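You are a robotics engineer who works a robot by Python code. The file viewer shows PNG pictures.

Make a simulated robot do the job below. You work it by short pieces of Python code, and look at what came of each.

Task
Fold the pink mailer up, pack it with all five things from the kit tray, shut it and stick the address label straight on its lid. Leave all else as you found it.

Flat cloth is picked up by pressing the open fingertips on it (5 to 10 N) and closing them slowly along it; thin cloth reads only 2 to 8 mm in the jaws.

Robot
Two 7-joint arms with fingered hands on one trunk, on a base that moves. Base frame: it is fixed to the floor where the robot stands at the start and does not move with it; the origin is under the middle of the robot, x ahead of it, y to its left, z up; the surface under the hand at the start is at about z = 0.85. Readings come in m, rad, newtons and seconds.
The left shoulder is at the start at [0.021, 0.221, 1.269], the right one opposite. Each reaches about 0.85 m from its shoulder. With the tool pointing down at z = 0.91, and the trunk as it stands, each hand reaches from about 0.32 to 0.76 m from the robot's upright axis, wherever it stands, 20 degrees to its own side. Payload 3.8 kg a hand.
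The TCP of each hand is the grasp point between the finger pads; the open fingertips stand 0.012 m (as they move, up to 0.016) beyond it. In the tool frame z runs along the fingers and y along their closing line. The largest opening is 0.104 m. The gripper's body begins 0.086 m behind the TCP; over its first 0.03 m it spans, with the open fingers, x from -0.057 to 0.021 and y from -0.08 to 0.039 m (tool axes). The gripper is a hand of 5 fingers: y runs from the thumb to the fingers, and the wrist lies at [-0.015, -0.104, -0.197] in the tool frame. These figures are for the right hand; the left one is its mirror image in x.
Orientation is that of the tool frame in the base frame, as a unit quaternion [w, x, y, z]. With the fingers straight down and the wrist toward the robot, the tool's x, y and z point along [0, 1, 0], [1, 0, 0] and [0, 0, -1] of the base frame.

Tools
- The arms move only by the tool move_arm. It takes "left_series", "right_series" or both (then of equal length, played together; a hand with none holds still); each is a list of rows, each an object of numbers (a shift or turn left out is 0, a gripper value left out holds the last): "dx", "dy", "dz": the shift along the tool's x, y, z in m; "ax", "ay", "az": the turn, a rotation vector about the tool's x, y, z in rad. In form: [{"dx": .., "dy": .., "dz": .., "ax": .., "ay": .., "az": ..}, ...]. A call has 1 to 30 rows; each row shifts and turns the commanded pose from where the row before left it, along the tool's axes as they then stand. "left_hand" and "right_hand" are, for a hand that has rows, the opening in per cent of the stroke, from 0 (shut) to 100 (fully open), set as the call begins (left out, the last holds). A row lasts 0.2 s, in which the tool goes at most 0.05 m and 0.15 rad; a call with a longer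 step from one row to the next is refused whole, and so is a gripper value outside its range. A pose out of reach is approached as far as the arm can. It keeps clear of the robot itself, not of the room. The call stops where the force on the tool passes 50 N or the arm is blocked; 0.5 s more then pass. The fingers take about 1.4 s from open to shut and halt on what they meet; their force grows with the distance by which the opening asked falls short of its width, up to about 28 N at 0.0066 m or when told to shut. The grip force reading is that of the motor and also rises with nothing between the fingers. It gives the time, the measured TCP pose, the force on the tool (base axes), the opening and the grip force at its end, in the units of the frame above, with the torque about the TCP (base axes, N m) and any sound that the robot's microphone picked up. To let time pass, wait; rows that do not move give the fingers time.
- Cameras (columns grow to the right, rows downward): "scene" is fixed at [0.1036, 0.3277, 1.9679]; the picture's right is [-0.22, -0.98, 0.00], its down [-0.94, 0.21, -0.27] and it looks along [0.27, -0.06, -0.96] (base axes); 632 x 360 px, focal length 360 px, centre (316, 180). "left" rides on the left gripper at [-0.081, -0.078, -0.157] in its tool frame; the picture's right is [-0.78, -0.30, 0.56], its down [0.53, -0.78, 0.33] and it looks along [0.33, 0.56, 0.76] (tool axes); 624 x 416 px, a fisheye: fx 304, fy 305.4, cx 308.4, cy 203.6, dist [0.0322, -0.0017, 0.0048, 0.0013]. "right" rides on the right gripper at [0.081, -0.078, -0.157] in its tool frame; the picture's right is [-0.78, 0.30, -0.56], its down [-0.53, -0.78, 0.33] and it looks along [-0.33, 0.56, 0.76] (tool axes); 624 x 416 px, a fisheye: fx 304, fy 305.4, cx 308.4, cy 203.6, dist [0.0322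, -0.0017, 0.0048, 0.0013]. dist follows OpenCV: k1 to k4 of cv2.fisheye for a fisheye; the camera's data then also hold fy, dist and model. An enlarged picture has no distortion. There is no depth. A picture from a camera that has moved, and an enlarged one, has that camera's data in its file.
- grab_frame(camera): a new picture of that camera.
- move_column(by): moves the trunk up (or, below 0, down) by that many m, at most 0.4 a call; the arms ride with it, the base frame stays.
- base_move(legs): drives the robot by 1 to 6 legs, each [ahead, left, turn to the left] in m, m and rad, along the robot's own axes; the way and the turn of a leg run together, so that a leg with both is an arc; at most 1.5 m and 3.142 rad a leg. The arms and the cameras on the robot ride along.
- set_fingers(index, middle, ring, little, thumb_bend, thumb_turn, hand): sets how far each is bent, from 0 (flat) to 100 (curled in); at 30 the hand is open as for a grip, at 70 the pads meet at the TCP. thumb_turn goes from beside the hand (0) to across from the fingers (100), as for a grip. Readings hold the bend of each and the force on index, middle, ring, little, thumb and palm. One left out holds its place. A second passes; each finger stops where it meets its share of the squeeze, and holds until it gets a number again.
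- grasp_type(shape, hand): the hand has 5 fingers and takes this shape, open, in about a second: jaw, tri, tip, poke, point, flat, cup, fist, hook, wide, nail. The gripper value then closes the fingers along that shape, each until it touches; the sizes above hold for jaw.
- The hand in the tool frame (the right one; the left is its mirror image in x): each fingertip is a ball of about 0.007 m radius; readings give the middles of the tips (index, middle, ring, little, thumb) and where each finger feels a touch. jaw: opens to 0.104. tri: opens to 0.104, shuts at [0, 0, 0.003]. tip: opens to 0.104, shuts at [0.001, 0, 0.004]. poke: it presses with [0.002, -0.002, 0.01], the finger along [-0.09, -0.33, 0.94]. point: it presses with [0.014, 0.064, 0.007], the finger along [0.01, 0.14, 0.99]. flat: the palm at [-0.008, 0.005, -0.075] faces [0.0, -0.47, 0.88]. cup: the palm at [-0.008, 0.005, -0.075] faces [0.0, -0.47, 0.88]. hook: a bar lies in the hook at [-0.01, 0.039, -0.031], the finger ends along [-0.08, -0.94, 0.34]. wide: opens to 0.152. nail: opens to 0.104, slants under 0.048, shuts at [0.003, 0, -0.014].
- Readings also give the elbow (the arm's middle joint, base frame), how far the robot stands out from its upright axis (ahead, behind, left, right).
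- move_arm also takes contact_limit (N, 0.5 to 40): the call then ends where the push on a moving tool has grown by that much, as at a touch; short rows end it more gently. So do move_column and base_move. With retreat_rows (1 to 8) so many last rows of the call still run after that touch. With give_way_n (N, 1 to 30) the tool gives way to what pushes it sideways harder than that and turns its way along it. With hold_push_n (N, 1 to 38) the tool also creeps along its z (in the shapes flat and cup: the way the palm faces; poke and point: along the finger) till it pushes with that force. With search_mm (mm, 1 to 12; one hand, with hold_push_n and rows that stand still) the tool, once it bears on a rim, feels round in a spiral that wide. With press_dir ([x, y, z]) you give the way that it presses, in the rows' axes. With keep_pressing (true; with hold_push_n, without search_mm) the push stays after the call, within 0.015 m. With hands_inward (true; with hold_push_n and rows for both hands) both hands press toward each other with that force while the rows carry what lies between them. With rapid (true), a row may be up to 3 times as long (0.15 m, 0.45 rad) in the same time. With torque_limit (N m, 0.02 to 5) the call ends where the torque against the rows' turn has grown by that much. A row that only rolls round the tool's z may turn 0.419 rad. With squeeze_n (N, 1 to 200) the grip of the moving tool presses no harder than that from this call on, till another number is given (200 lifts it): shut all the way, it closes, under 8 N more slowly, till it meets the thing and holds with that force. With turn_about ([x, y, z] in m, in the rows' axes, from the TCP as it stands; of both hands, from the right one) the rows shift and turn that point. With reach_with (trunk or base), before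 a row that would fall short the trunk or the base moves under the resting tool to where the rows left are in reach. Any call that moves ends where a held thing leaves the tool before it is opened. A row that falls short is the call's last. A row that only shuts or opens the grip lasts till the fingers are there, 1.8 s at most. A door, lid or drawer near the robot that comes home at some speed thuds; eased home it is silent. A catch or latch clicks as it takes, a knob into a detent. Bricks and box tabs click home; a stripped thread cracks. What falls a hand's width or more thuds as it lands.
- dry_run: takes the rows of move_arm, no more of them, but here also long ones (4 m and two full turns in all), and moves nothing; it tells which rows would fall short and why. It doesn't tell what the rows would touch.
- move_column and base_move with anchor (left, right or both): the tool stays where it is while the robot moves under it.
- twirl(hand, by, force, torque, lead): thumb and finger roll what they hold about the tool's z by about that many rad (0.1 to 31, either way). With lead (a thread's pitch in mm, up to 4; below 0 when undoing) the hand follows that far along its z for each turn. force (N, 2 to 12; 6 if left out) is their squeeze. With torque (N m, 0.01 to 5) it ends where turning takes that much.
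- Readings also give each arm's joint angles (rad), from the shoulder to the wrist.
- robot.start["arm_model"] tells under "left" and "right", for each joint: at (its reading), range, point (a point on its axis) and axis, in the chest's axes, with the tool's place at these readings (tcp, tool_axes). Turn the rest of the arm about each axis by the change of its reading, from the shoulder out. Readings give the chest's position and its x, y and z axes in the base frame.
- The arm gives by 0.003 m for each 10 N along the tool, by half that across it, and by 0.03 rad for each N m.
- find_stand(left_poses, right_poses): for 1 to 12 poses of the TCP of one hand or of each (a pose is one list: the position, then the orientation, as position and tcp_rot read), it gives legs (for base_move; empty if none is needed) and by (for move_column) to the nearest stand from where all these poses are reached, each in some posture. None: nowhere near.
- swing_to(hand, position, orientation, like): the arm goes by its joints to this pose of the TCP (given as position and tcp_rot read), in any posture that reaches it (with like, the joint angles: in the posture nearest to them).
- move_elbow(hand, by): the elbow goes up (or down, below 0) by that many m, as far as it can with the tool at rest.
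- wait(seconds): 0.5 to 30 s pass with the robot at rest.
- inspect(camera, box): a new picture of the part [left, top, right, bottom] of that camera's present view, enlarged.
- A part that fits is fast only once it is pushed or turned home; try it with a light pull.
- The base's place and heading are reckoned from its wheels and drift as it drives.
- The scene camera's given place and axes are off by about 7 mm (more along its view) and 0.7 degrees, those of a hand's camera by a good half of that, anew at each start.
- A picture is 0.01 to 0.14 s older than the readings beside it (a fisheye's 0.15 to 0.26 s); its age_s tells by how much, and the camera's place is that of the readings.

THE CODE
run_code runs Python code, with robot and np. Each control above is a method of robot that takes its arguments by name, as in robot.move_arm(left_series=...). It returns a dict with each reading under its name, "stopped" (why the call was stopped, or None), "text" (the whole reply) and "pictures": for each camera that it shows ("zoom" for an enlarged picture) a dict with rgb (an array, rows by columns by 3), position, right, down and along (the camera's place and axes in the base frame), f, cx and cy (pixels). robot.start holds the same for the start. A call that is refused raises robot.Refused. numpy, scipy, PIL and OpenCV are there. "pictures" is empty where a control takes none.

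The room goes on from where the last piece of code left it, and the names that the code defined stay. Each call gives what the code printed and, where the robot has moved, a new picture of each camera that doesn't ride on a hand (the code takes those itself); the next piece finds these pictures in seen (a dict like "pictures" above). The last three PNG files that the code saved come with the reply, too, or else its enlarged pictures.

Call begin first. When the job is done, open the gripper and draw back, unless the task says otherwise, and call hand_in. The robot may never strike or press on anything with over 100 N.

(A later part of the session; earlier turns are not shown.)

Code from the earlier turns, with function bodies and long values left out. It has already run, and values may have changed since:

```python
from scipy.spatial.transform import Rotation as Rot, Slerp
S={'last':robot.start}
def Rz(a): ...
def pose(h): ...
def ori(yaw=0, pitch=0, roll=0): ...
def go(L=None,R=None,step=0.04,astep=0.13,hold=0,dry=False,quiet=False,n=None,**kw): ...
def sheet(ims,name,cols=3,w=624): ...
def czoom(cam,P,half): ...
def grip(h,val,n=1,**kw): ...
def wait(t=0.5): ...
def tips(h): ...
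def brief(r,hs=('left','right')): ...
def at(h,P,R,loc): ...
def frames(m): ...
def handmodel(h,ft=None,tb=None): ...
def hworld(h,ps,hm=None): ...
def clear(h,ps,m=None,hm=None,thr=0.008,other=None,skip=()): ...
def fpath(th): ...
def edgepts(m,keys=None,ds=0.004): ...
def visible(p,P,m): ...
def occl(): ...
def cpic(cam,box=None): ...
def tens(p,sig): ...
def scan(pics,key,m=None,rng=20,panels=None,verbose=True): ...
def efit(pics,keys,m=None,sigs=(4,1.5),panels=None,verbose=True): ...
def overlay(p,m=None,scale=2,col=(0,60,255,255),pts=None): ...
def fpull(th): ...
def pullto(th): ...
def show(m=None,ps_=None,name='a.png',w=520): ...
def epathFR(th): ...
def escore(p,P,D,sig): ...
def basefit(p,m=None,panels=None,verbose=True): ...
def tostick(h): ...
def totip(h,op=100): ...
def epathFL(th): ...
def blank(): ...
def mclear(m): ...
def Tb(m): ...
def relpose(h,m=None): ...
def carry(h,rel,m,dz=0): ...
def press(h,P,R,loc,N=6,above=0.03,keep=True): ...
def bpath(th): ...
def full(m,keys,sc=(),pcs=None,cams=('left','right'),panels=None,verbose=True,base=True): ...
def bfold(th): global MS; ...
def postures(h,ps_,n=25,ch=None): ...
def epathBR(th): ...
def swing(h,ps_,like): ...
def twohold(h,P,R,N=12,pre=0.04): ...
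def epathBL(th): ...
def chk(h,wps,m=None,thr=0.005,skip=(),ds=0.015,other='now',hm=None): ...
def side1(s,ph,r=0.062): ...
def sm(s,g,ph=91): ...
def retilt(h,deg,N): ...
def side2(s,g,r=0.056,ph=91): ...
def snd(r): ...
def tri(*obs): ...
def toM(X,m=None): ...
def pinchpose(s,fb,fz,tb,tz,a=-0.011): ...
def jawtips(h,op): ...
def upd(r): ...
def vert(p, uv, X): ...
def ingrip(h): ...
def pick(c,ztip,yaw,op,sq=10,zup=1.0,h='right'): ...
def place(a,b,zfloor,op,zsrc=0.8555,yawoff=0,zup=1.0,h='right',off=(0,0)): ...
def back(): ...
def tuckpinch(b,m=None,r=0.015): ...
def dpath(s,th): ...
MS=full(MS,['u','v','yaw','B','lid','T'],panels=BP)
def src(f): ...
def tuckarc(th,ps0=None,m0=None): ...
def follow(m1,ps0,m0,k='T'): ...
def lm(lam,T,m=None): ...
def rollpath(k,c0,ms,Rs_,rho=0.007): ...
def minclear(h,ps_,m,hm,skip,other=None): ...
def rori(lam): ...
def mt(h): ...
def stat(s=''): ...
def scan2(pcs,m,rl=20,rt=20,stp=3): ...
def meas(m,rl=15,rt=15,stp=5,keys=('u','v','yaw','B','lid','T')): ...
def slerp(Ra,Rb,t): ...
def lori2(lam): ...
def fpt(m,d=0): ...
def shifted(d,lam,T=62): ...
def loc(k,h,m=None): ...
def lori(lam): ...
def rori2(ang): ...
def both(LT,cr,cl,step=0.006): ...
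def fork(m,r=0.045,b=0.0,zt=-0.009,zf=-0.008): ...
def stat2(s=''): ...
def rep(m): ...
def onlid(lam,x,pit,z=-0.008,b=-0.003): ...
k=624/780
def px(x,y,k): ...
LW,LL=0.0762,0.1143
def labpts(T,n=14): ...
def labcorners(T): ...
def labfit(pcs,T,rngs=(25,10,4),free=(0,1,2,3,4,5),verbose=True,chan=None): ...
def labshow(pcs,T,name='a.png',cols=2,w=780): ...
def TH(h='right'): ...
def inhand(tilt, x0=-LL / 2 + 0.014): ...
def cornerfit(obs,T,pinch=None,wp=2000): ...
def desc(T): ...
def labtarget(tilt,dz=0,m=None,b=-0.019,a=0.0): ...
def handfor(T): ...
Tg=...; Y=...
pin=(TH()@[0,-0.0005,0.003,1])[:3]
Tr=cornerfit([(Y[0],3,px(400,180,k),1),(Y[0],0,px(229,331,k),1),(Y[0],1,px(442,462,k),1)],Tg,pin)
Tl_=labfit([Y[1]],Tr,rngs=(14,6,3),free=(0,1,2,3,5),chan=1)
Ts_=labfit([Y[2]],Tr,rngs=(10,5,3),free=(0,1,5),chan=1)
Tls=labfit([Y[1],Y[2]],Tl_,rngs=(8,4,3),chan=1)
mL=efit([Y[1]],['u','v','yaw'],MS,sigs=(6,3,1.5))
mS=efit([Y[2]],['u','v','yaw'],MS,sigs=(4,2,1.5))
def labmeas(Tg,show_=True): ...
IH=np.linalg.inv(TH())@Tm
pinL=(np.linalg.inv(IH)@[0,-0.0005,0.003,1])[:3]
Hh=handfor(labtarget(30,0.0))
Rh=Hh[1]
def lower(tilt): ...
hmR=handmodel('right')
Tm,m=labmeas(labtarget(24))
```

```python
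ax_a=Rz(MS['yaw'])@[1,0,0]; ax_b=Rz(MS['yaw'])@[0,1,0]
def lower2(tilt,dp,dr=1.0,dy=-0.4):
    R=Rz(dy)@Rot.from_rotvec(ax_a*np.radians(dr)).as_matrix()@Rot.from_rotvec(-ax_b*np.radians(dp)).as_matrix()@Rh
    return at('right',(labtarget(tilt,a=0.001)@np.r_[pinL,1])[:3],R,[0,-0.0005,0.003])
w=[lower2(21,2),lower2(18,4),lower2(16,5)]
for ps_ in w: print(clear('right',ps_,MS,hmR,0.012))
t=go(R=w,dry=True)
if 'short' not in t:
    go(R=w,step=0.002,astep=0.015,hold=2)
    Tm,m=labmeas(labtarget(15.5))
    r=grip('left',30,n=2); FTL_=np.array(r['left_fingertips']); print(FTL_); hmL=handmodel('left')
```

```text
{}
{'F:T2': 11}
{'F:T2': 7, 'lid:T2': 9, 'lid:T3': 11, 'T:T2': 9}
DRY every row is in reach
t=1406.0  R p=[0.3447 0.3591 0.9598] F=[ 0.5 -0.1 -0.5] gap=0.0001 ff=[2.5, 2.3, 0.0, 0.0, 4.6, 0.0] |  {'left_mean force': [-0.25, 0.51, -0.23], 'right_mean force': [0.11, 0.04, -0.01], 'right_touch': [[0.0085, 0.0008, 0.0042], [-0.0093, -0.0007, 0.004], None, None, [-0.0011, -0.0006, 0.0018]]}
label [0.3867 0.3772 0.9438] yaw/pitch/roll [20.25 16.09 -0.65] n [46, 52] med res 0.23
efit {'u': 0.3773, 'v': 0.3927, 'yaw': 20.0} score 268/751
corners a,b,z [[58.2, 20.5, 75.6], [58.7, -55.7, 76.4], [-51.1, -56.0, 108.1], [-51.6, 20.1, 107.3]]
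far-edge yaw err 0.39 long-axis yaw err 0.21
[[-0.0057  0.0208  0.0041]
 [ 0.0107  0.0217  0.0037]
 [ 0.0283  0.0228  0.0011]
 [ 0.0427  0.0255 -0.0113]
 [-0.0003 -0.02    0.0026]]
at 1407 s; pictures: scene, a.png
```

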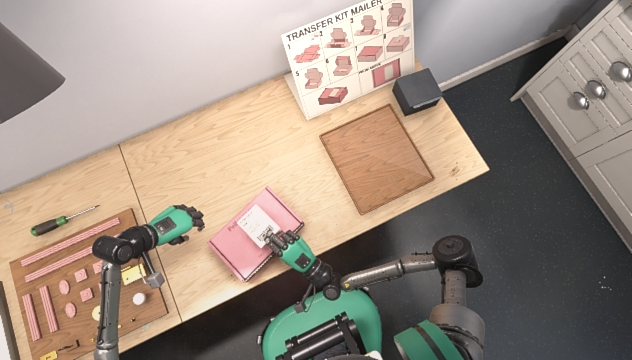

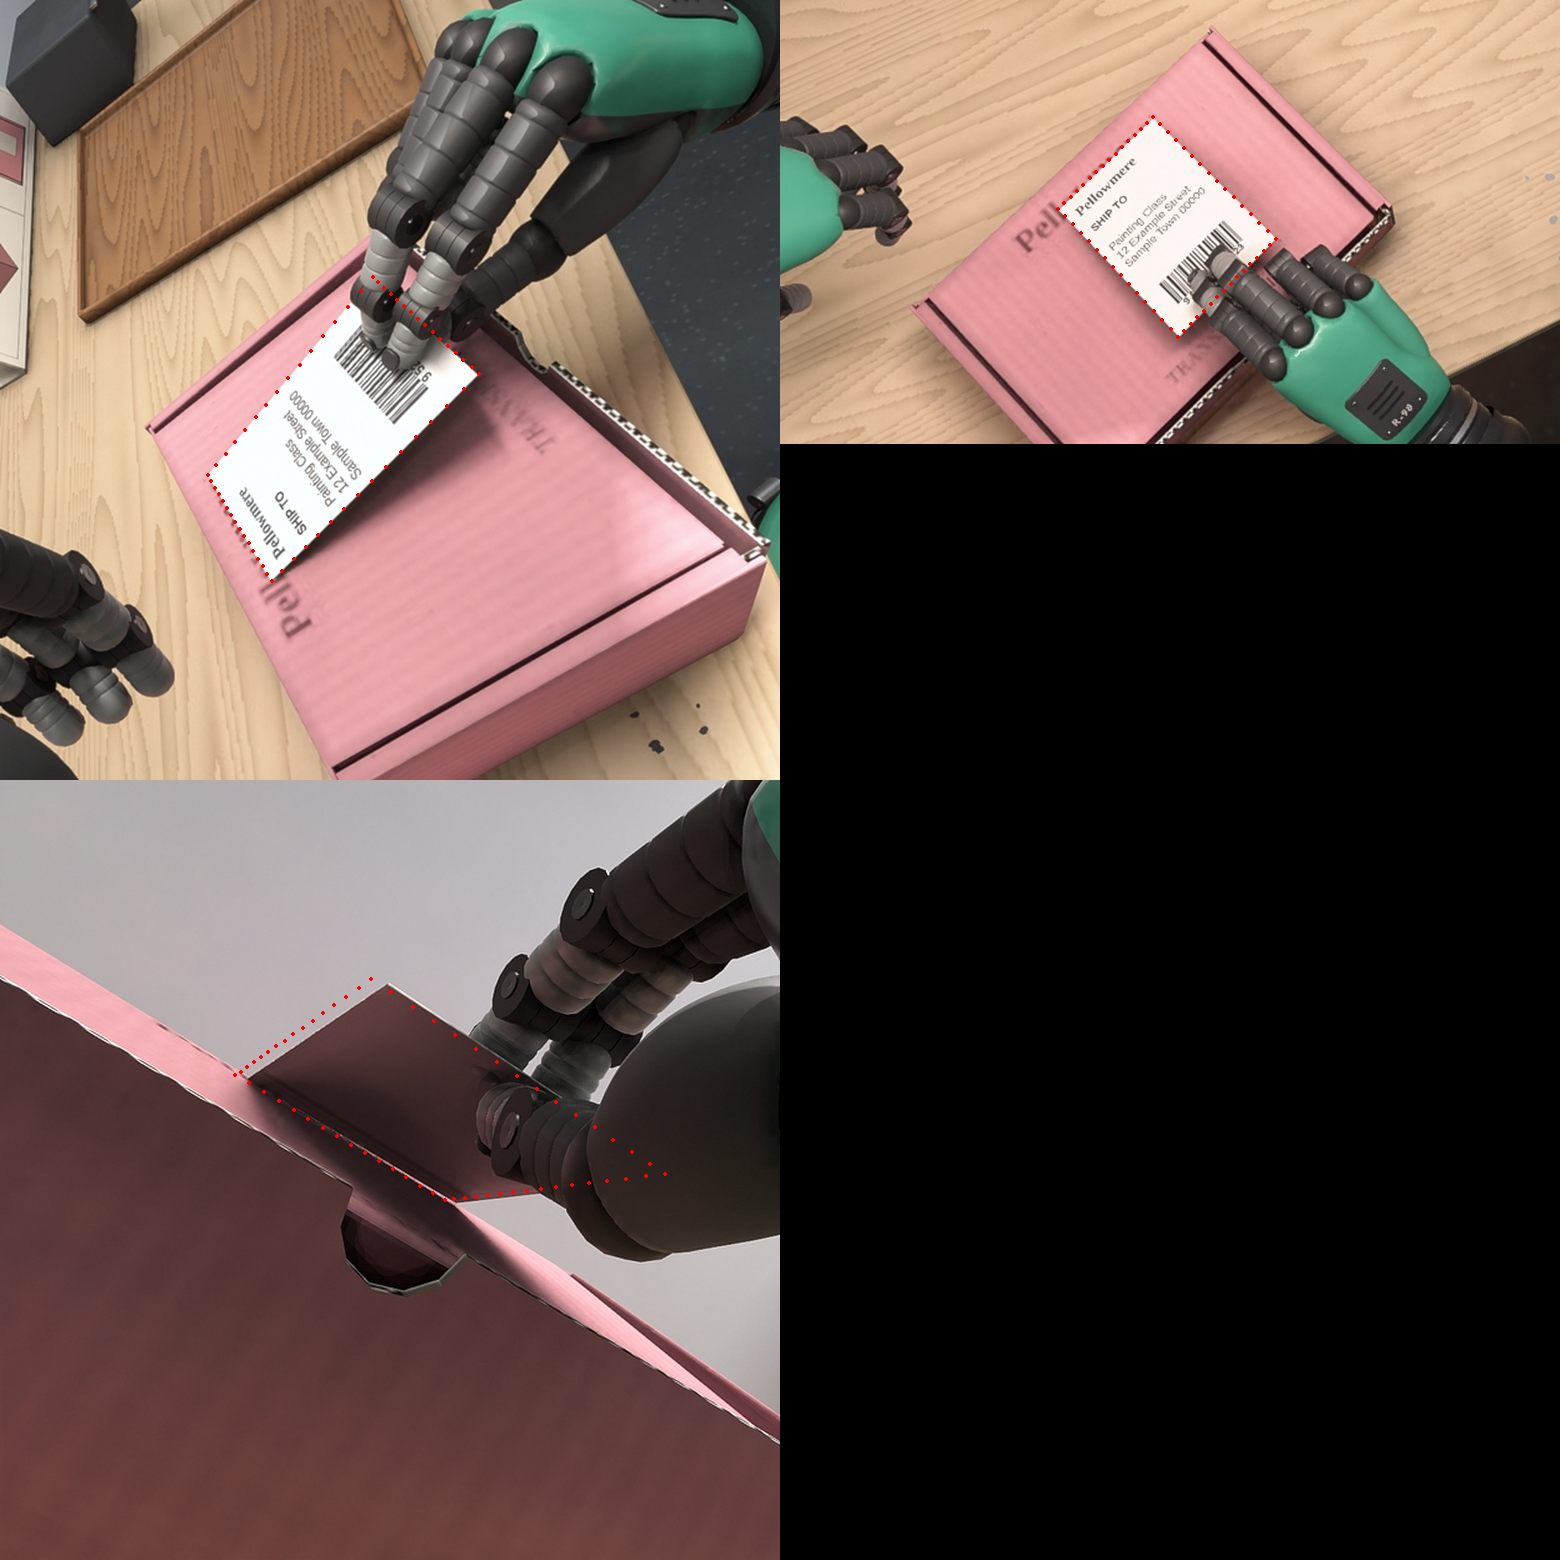

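```python
Rp=ori(MS['yaw']-90+7.5,0.8); midL=(FTL_[0]+FTL_[4])/2
Pp=(Tm@[LL/2-0.013,0,0.0078,1])[:3]; PIN=at('left',Pp,Rp,midL)
w=[(PIN[0]+[0.01,0.03,0.07],Rp),(PIN[0]+[0,0,0.03],Rp),(PIN[0]+[0,0,0.006],Rp)]
ok=chk('left',w,thr=0.004); print(clear('left',PIN,MS,hmL,0.03,hworld('right',pose('right')),('lid','B','eBL','eBR'))); t=go(L=w,dry=True)
if ok and 'short' not in t:
    go(L=w[:2],step=0.02,quiet=True); go(L=w[2],step=0.005,hold=2)
    print(np.round((np.linalg.inv(Tm)@np.c_[tips('left'),np.ones(5)].T).T[[0,1,4],:3],4))
    for i in range(14):
        r=upd(robot.move_arm(left_series=[dict(zip(('dx','dy','dz'),[float(a) for a in Rp.T@[0,0,-0.001]]))]))
        ff=r['left_finger forces']; print(i,np.round(tips('left')[0][2],4),ff,r['right_finger forces'])
        if ff[0]+ff[4]>1.8 or sum(ff)>3.5: break
    Tm2,m=labmeas(Tm)
```

```text
chk left clear
{}
DRY every row is in reach
t=1410.9  L p=[0.4311 0.3949 0.9487] F=[ 0.3  0.3 -0.7] gap=0.0310 ff=[0.1, 0.1, 0.0, 0.0, 0.1, 0.0] |  {'left_mean force': [-0.62, -0.07, 0.2], 'right_mean force': [0.07, -0.33, 0.37], 'right_touch': [[0.0078, -0.0007, 0.0046], [-0.0092, -0.0012, 0.004], None, None, [-0.0012, -0.0019, 0.0019]]}
[[ 0.0427 -0.0228  0.0131]
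 [ 0.0577 -0.0213  0.0172]
 [ 0.042   0.0235  0.0148]]
0 0.945 [0.0, 0.0, 0.0, 0.0, 0.0, 0.0] [2.4, 2.3, 0.1, 0.0, 4.5, 0.0]
1 0.9418 [0.0, 0.0, 0.0, 0.0, 0.0, 0.1] [2.4, 2.3, 0.0, 0.0, 4.6, 0.0]
2 0.9422 [0.0, 0.0, 0.1, 0.1, 0.0, 0.0] [2.5, 2.4, 0.0, 0.0, 4.7, 0.1]
3 0.9422 [0.0, 0.0, 0.0, 0.0, 0.1, 0.0] [2.5, 2.4, 0.0, 0.0, 4.7, 0.1]
4 0.942 [0.0, 0.0, 0.1, 0.0, 0.0, 0.0] [2.3, 1.9, 0.0, 0.0, 4.0, 0.1]
5 0.9403 [0.0, 0.1, 0.0, 0.0, 1.4, 0.0] [2.2, 1.8, 0.0, 0.0, 4.2, 0.0]
6 0.9403 [0.1, 0.0, 0.0, 0.1, 4.3, 0.0] [1.9, 1.9, 0.1, 0.0, 4.5, 0.1]
label [0.3876 0.3778 0.9422] yaw/pitch/roll [20.97 16.34  0.48] n [41, 40] med res 0.18
efit {'u': 0.3765, 'v': 0.393, 'yaw': 20.0} score 158/421
corners a,b,z [[59.5, 20.9, 74.4], [60.6, -55.3, 73.8], [-49.1, -57.1, 106.0], [-50.2, 19.1, 106.6]]
far-edge yaw err 0.80 long-axis yaw err 0.93
at 1414 s; pictures: scene, a.png
```

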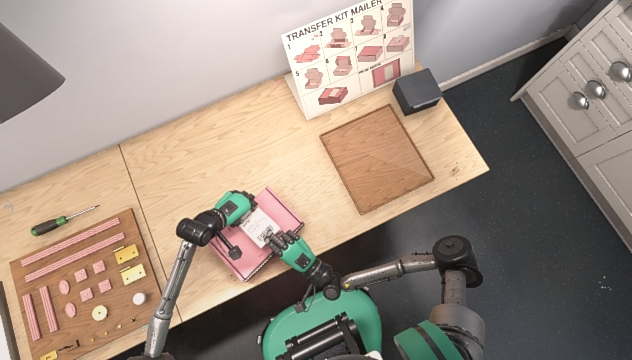

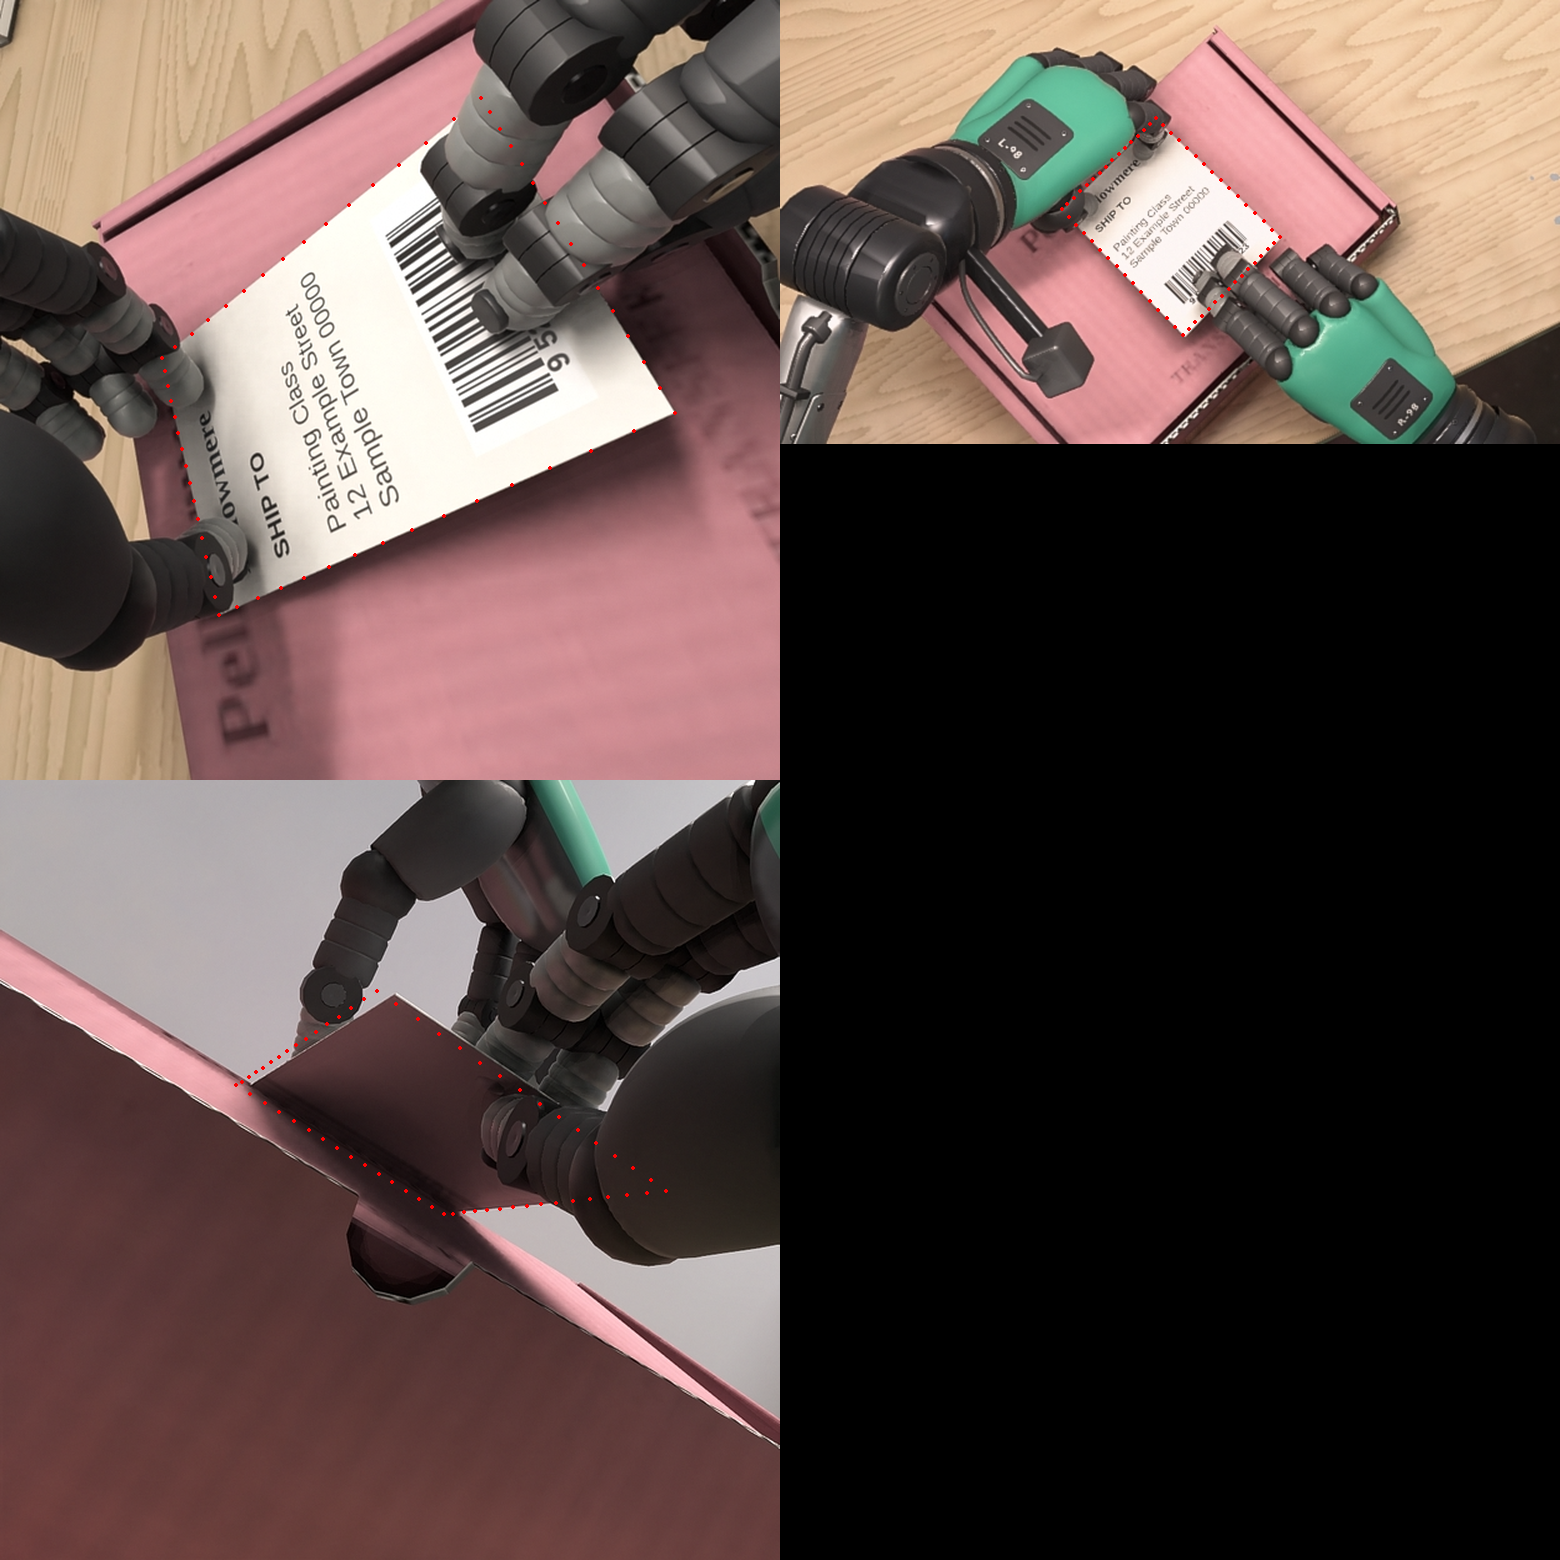

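```python
th_loc=np.array(S['last']['left_fingertips'][4])
for i in range(5):
    # about tool x: the sign that lowers the fingers' side
    r=upd(robot.move_arm(left_series=[{'ax':0.0175}],turn_about=[float(a) for a in th_loc]))
    ff=r['left_finger forces']; print(i,np.round(tips('left')[[0,4],2],4),ff,r['right_finger forces'])
    if ff[0]>0.7 or tips('left')[0][2]>0.9425: break
Rl=pose('left')[1]
r=upd(robot.move_arm(left_series=[{'dx':0}]*6,hold_push_n=3,press_dir=[float(a) for a in Rl.T@[0,0,-1]],keep_pressing=True)); brief(r,['left'])
Tm2,m=labmeas(Tm,False)
```

```text
0 [0.9394 0.9404] [1.7, 0.1, 0.0, 0.1, 2.5, 0.0] [2.1, 1.9, 0.0, 0.1, 4.5, 0.1]
t=1415.9  L p=[0.431  0.3955 0.944 ] F=[ 0.5 -0.   1.8] gap=0.0303 ff=[2.2, 0.1, 0.0, 0.0, 0.0, 0.1] |  {'left_mean force': [0.17, 0.21, 3.39], 'left_still pressing with': 3, 'left_touch': [[-0.0093, 0.0237, 0.0123], None, None, None, None], 'right_mean force': [-0.04, 0.04, -0.27], 'right_touch': [[0.0091, -0.0007, 0.0045], [-0.0089, -0.002, 0.0034], None, None, [-0.0008, -0.0019, 0.0016]]}
label [0.3879 0.3778 0.9437] yaw/pitch/roll [20.84 16.36  0.49] n [39, 39] med res 0.24
efit {'u': 0.3753, 'v': 0.3918, 'yaw': 19.8} score 172/424
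corners a,b,z [[61.4, 21.7, 75.9], [62.6, -54.5, 75.3], [-47.1, -56.5, 107.5], [-48.3, 19.7, 108.1]]
far-edge yaw err 0.90 long-axis yaw err 1.04
at 1416 s; pictures: scene, 1950_zoom.png, 1952_zoom.png
```

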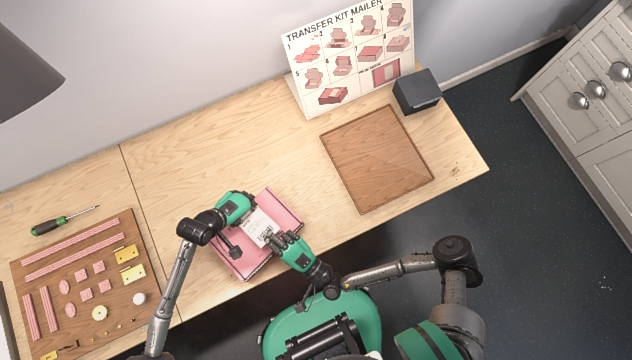

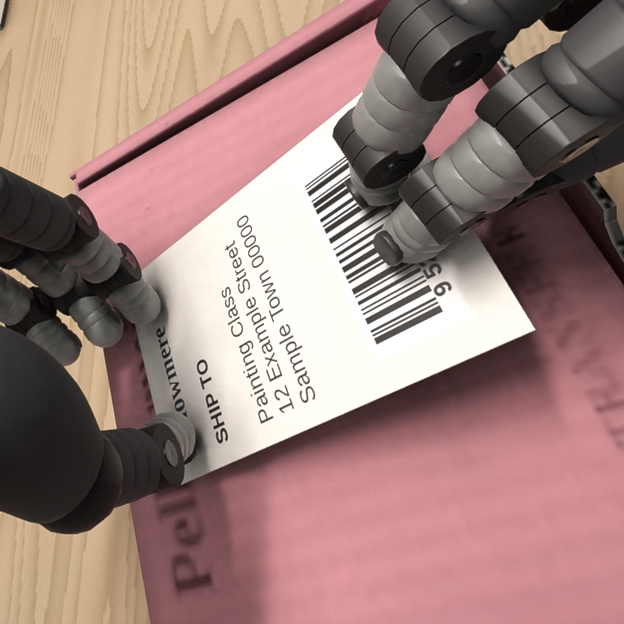

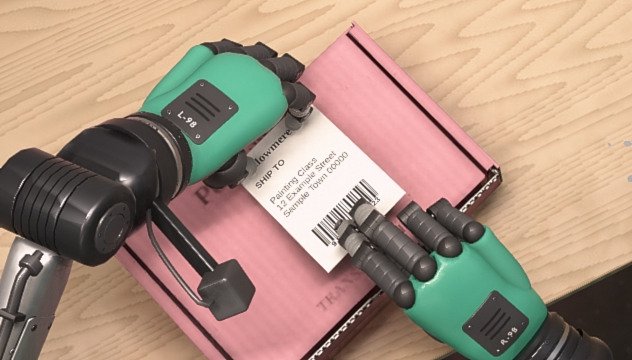

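```python
r=upd(robot.move_arm(left_series=[{'ax':-0.008}],turn_about=[float(a) for a in S['last']['left_fingertips'][0]]))
Rl=pose('left')[1]
r=upd(robot.move_arm(left_series=[{'dx':0}]*5,hold_push_n=3.5,press_dir=[float(a) for a in Rl.T@[0,0,-1]],keep_pressing=True)); print(r['left_finger forces'])
def rel(h,d,n=1,**kw):
    R=pose(h)[1]; return upd(robot.move_arm(**{h+'_series':[dict(zip(('dx','dy','dz'),[float(a) for a in R.T@np.asarray(d,float)/n]))]*n},**kw))
r=rel('right',ax_b*0.0013,2); print(r['left_finger forces'],r['right_finger forces'])
Tm2,m=labmeas(Tm2,False)
r=grip('right',6,n=3); print(r['left_finger forces'],r['right_finger forces'],r['right_finger_gap'],r['stopped'])
print(clear('right',pose('right'),MS,None,0.008))
Tm3,m=labmeas(labtarget(14.5))
```

```text
[1.9, 0.0, 0.0, 0.1, 0.8, 0.0]
[1.2, 0.0, 0.0, 0.0, 1.4, 0.0] [2.2, 2.0, 0.0, 0.1, 4.6, 0.0]
label [0.3869 0.3774 0.9449] yaw/pitch/roll [20.73 16.8   1.15] n [39, 41] med res 0.33
efit {'u': 0.3761, 'v': 0.3918, 'yaw': 19.8} score 169/422
corners a,b,z [[59.5, 21.9, 77.1], [60.3, -54.3, 75.6], [-49.1, -56.1, 108.6], [-49.9, 20.1, 110.1]]
far-edge yaw err 0.60 long-axis yaw err 0.93
[1.1, 0.0, 0.0, 0.0, 2.5, 0.0] [0.0, 0.0, 0.0, 0.0, 0.6, 0.0] 0.0051 None
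{'F:T2': 3, 'lid:T2': 5, 'lid:T3': 7, 'T:T2': 6}
label [0.3861 0.3775 0.9411] yaw/pitch/roll [20.7  14.03 -0.06] n [39, 45] med res 0.19
efit {'u': 0.3757, 'v': 0.392, 'yaw': 19.9} score 170/420
corners a,b,z [[59.7, 21.7, 75.2], [60.8, -54.5, 75.3], [-50.1, -56.1, 103.0], [-51.2, 20.1, 102.9]]
far-edge yaw err 0.82 long-axis yaw err 0.80
at 1420 s; pictures: scene, a.png
```

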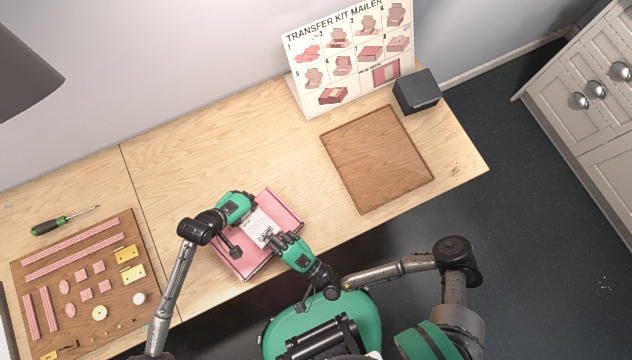

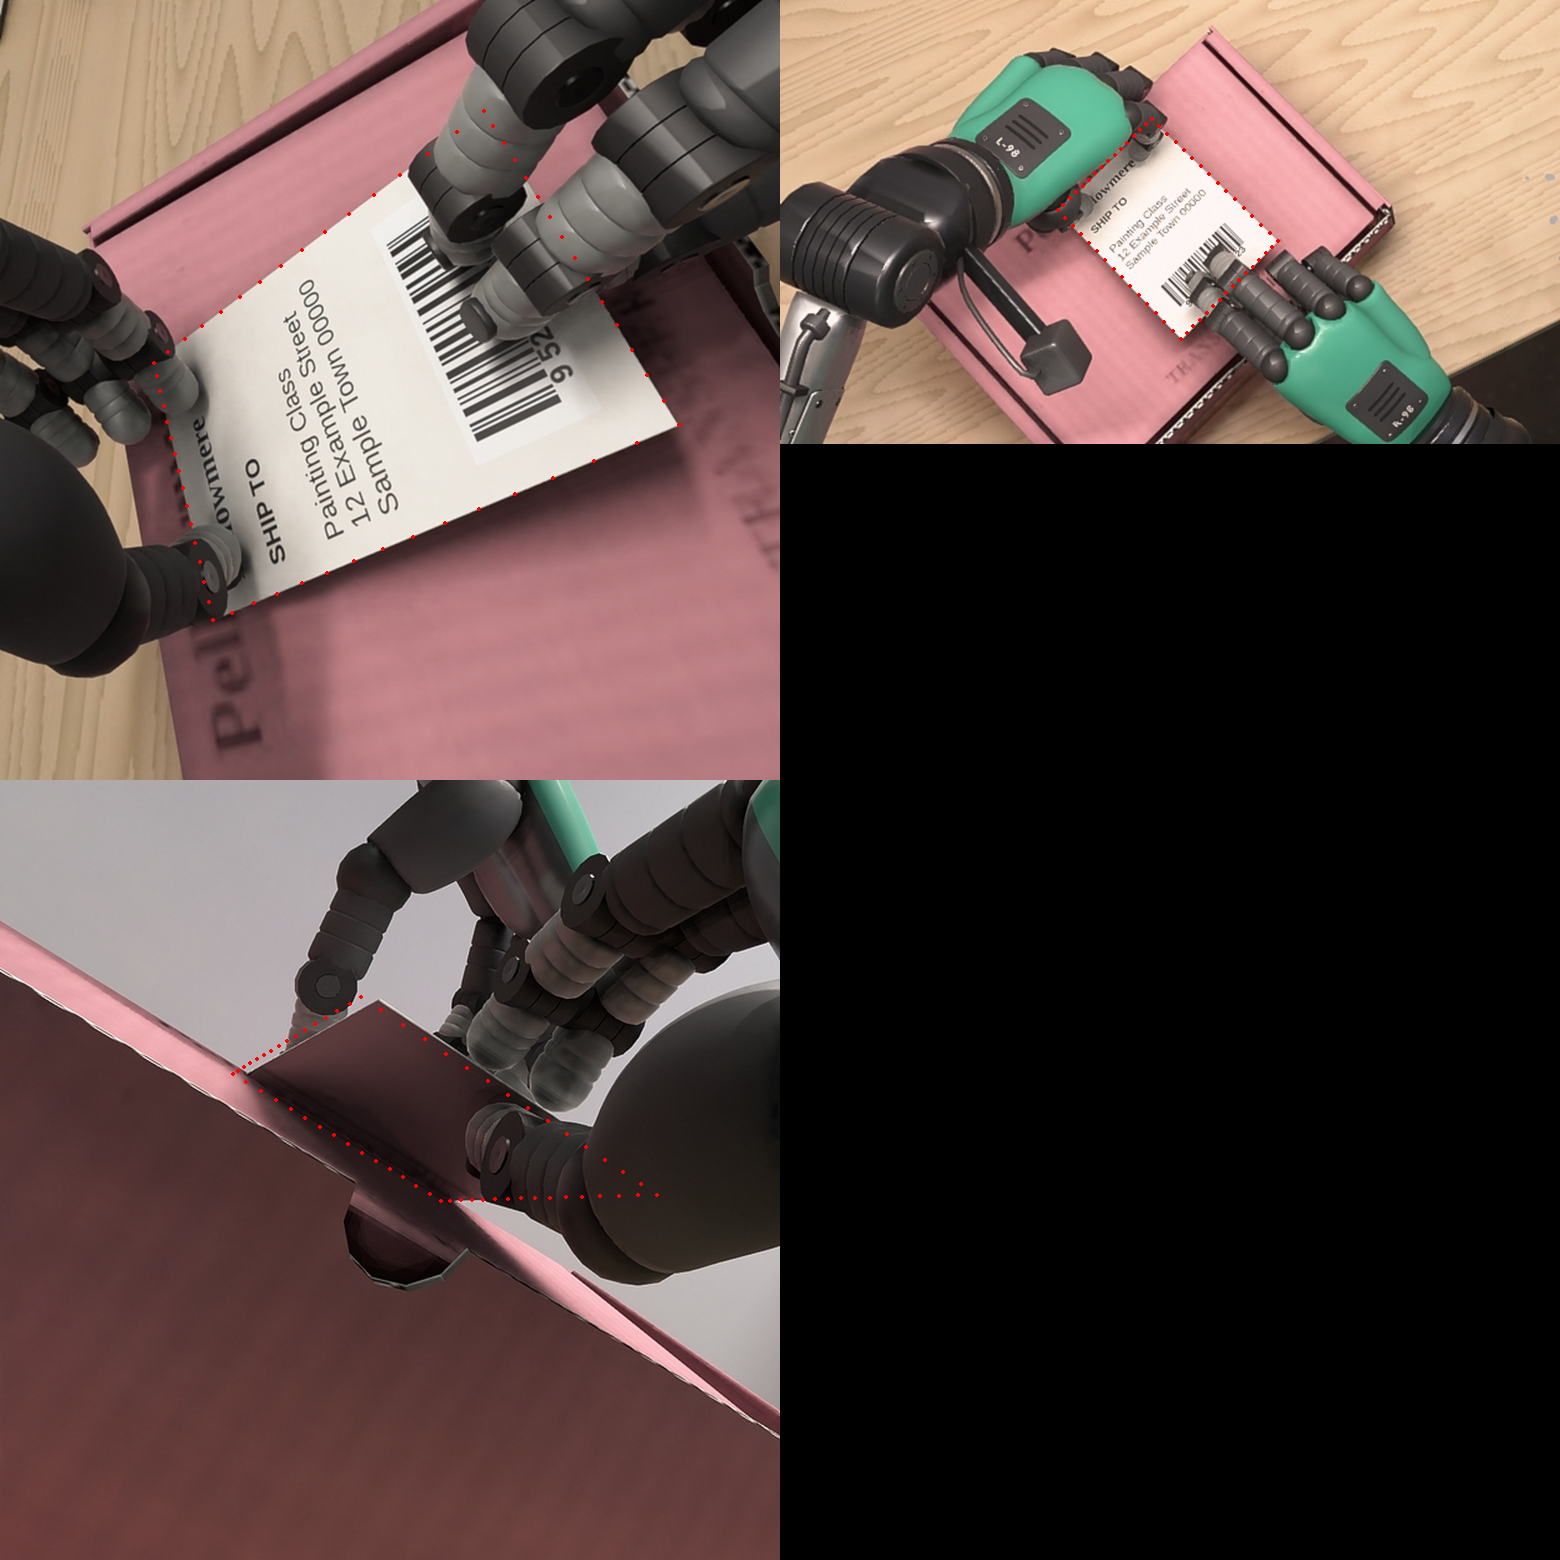

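```python
p,R=pose('right'); w=[(p-ax_a*0.03+[0,0,0.002],R)]
chk('right',w,thr=0.003); t=go(R=w,dry=True)
if 'short' not in t:
    r=rel('right',-ax_a*0.03+[0,0,0.002],18); print(r['left_finger forces'],r['right_finger forces'],r['stopped'])
    r=wait(1.0); brief(r,['left'])
    Tm4,m=labmeas(labtarget(-1.3,a=0.003))
```

```text
chk right clear
DRY every row is in reach
[1.8, 0.8, 0.0, 0.0, 0.8, 0.0] [0.0, 0.1, 0.0, 0.1, 0.0, 0.1] None
t=1425.5  L p=[0.4323 0.3953 0.9394] F=[-0.6 -0.4  2.2] gap=0.0316 ff=[2.0, 0.1, 0.1, 0.1, 0.7, 0.0] |  {'left_mean force': [0.39, -0.47, 2.68], 'left_still pressing with': 3.5, 'left_touch': [[-0.0099, 0.0243, 0.012], None, None, None, [-0.005, -0.0274, 0.0117]], 'right_mean force': [-0.21, -0.07, 0.0]}
label [0.3856 0.3754 0.9252] yaw/pitch/roll [20.7  -1.33  0.29] n [49, 36] med res 0.25
efit {'u': 0.3769, 'v': 0.3919, 'yaw': 19.7} score 181/450
corners a,b,z [[59.1, 20.7, 74.7], [60.4, -55.5, 74.3], [-53.8, -57.6, 71.7], [-55.2, 18.6, 72.1]]
far-edge yaw err 1.05 long-axis yaw err 1.04
at 1426 s; pictures: scene, a.png
```

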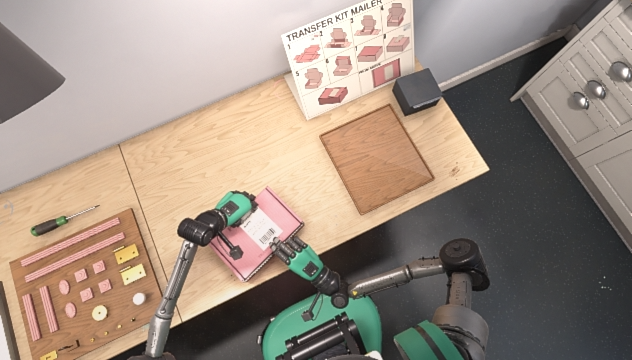

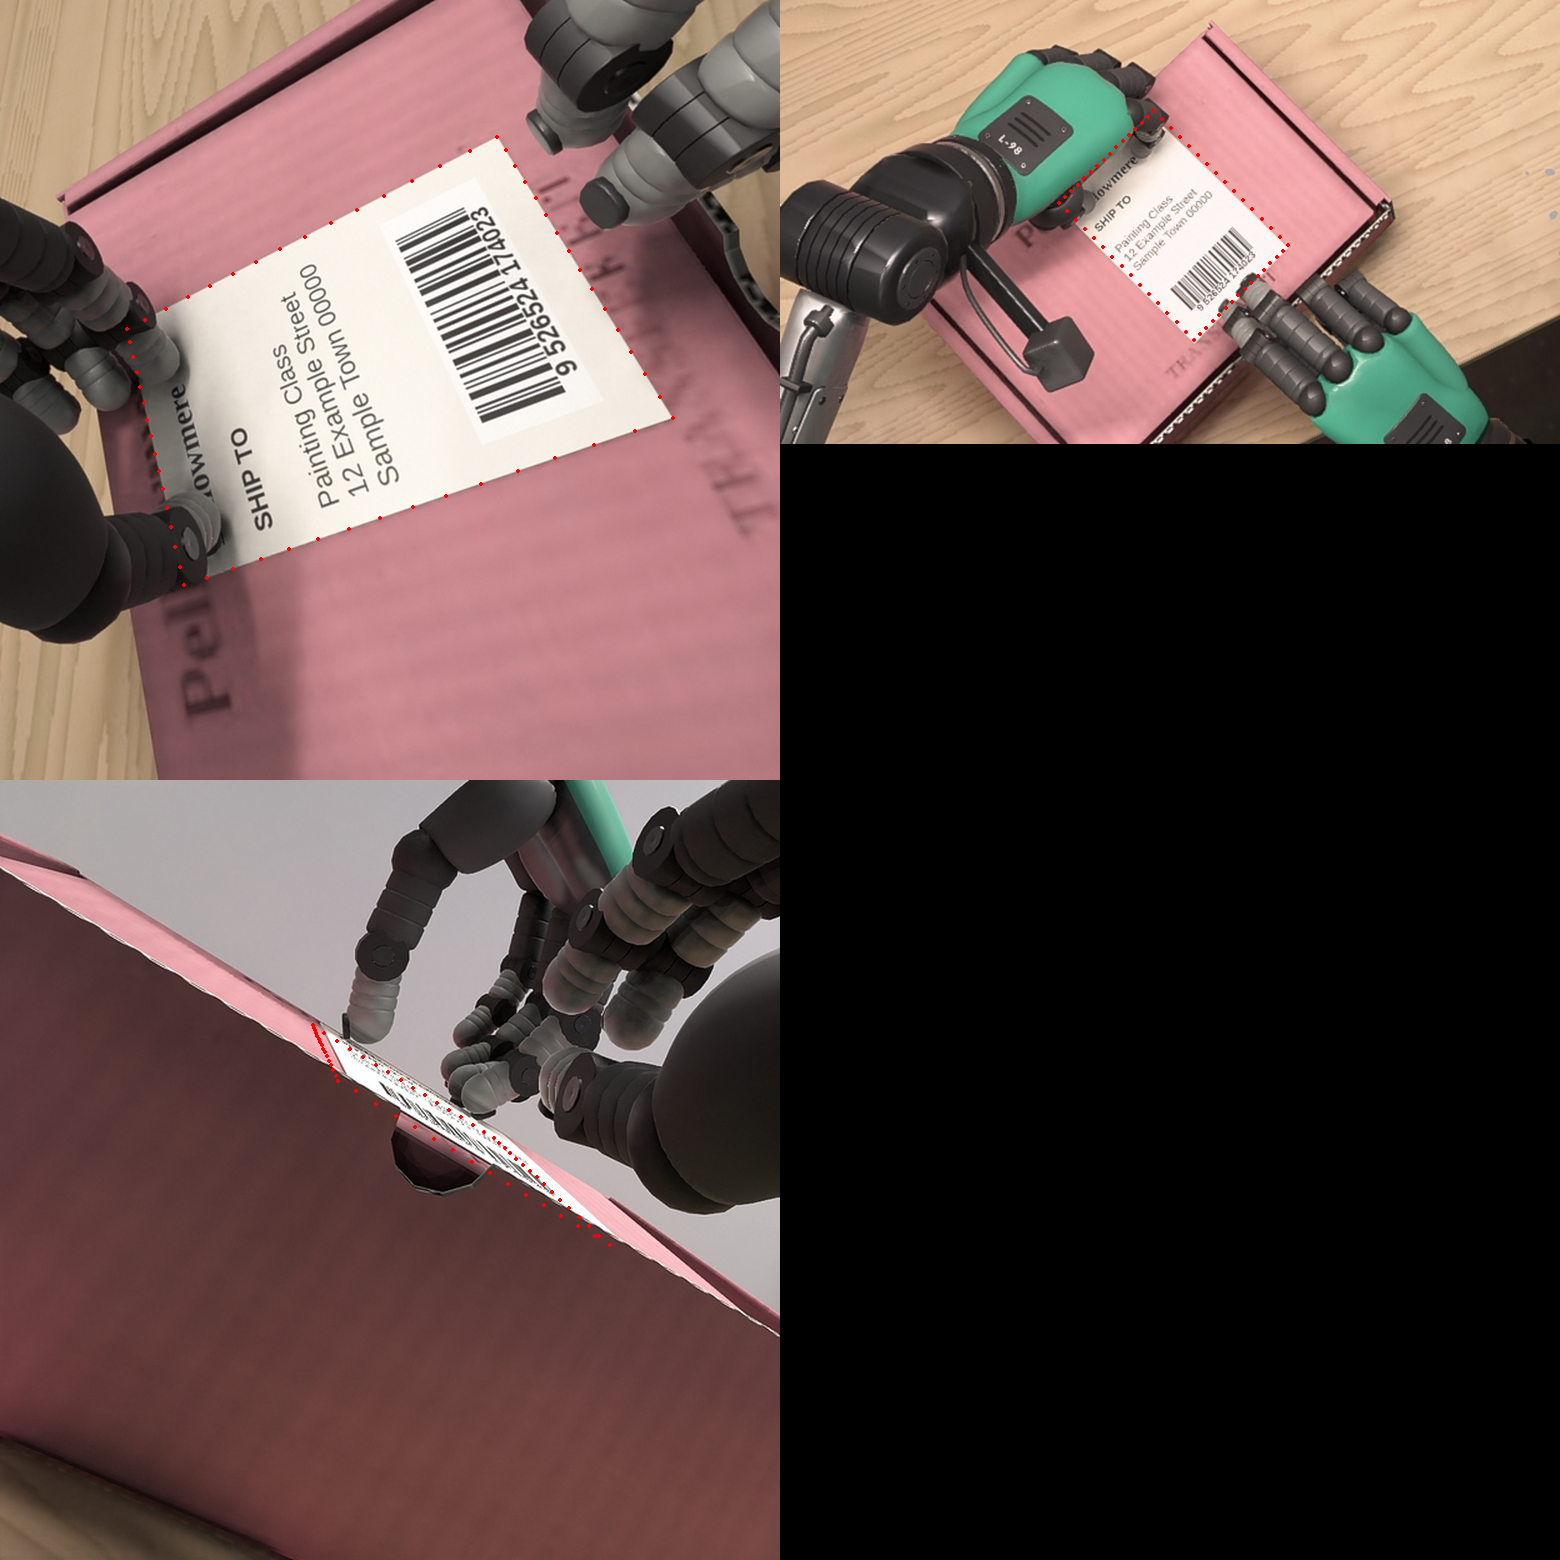

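```python
p,R=pose('right'); w=[(p-ax_a*0.01+[0,0,0.05],R),(np.array([0.40,0.17,1.04]),ori(30,40))]
ok=chk('right',w,thr=0.003); t=go(R=w,dry=True)
assert ok and 'short' not in t
go(R=w,step=0.02,quiet=True)
def push(h,N,n=8):
    R=pose(h)[1]; r=upd(robot.move_arm(**{h+'_series':[{'dx':0}]*n},hold_push_n=N,press_dir=[float(a) for a in R.T@[0,0,-1]]))
    print('push',np.round(toM(pose(h)[0]),4),r[h+'_finger forces'],r[h+'_mean force'],r['stopped']); return r
push('left',9,10)
Rp2=pose('left')[1]; p_pin=pose('left')[0]
for da in (-0.043,-0.080):
    rel('left',[0,0,0.012],4)
    go(L=(p_pin+ax_a*da+[0,0,0.010],Rp2),step=0.02,quiet=True); go(L=(p_pin+ax_a*da+[0,0,0.002],Rp2),step=0.003,quiet=True)
    push('left',9,12)
rel('left',[0,0,0.012],4)
go(L=[(pose('left')[0]+[0,0,0.05],None),(np.array([0.43,0.52,1.04]),ori(-72,0))],step=0.025,quiet=True,hold=2)
Tm5,m=labmeas(Tm4)
```

```text
chk right clear
DRY every row is in reach
push [ 0.0504 -0.0165  0.0879] [4.6, 0.0, 0.0, 0.0, 5.7, 0.1] [0.18, 0.16, 8.42] None
push [ 0.0059 -0.0171  0.0865] [0.1, 5.5, 0.1, 0.0, 4.1, 0.1] [-0.85, 0.76, 8.04] None
push [-0.0315 -0.0162  0.0853] [0.6, 6.9, 0.0, 0.0, 0.9, 0.1] [-0.21, -0.16, 7.47] None
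label [0.3845 0.3768 0.9251] yaw/pitch/roll [21.07 -2.34  0.25] n [56, 56] med res 0.23
efit {'u': 0.3772, 'v': 0.3937, 'yaw': 19.4} score 340/904
corners a,b,z [[57.3, 21.4, 75.6], [59.5, -54.8, 75.2], [-54.6, -58.0, 70.6], [-56.8, 18.1, 70.9]]
far-edge yaw err 1.66 long-axis yaw err 1.65
at 1447 s; pictures: scene, a.png
```

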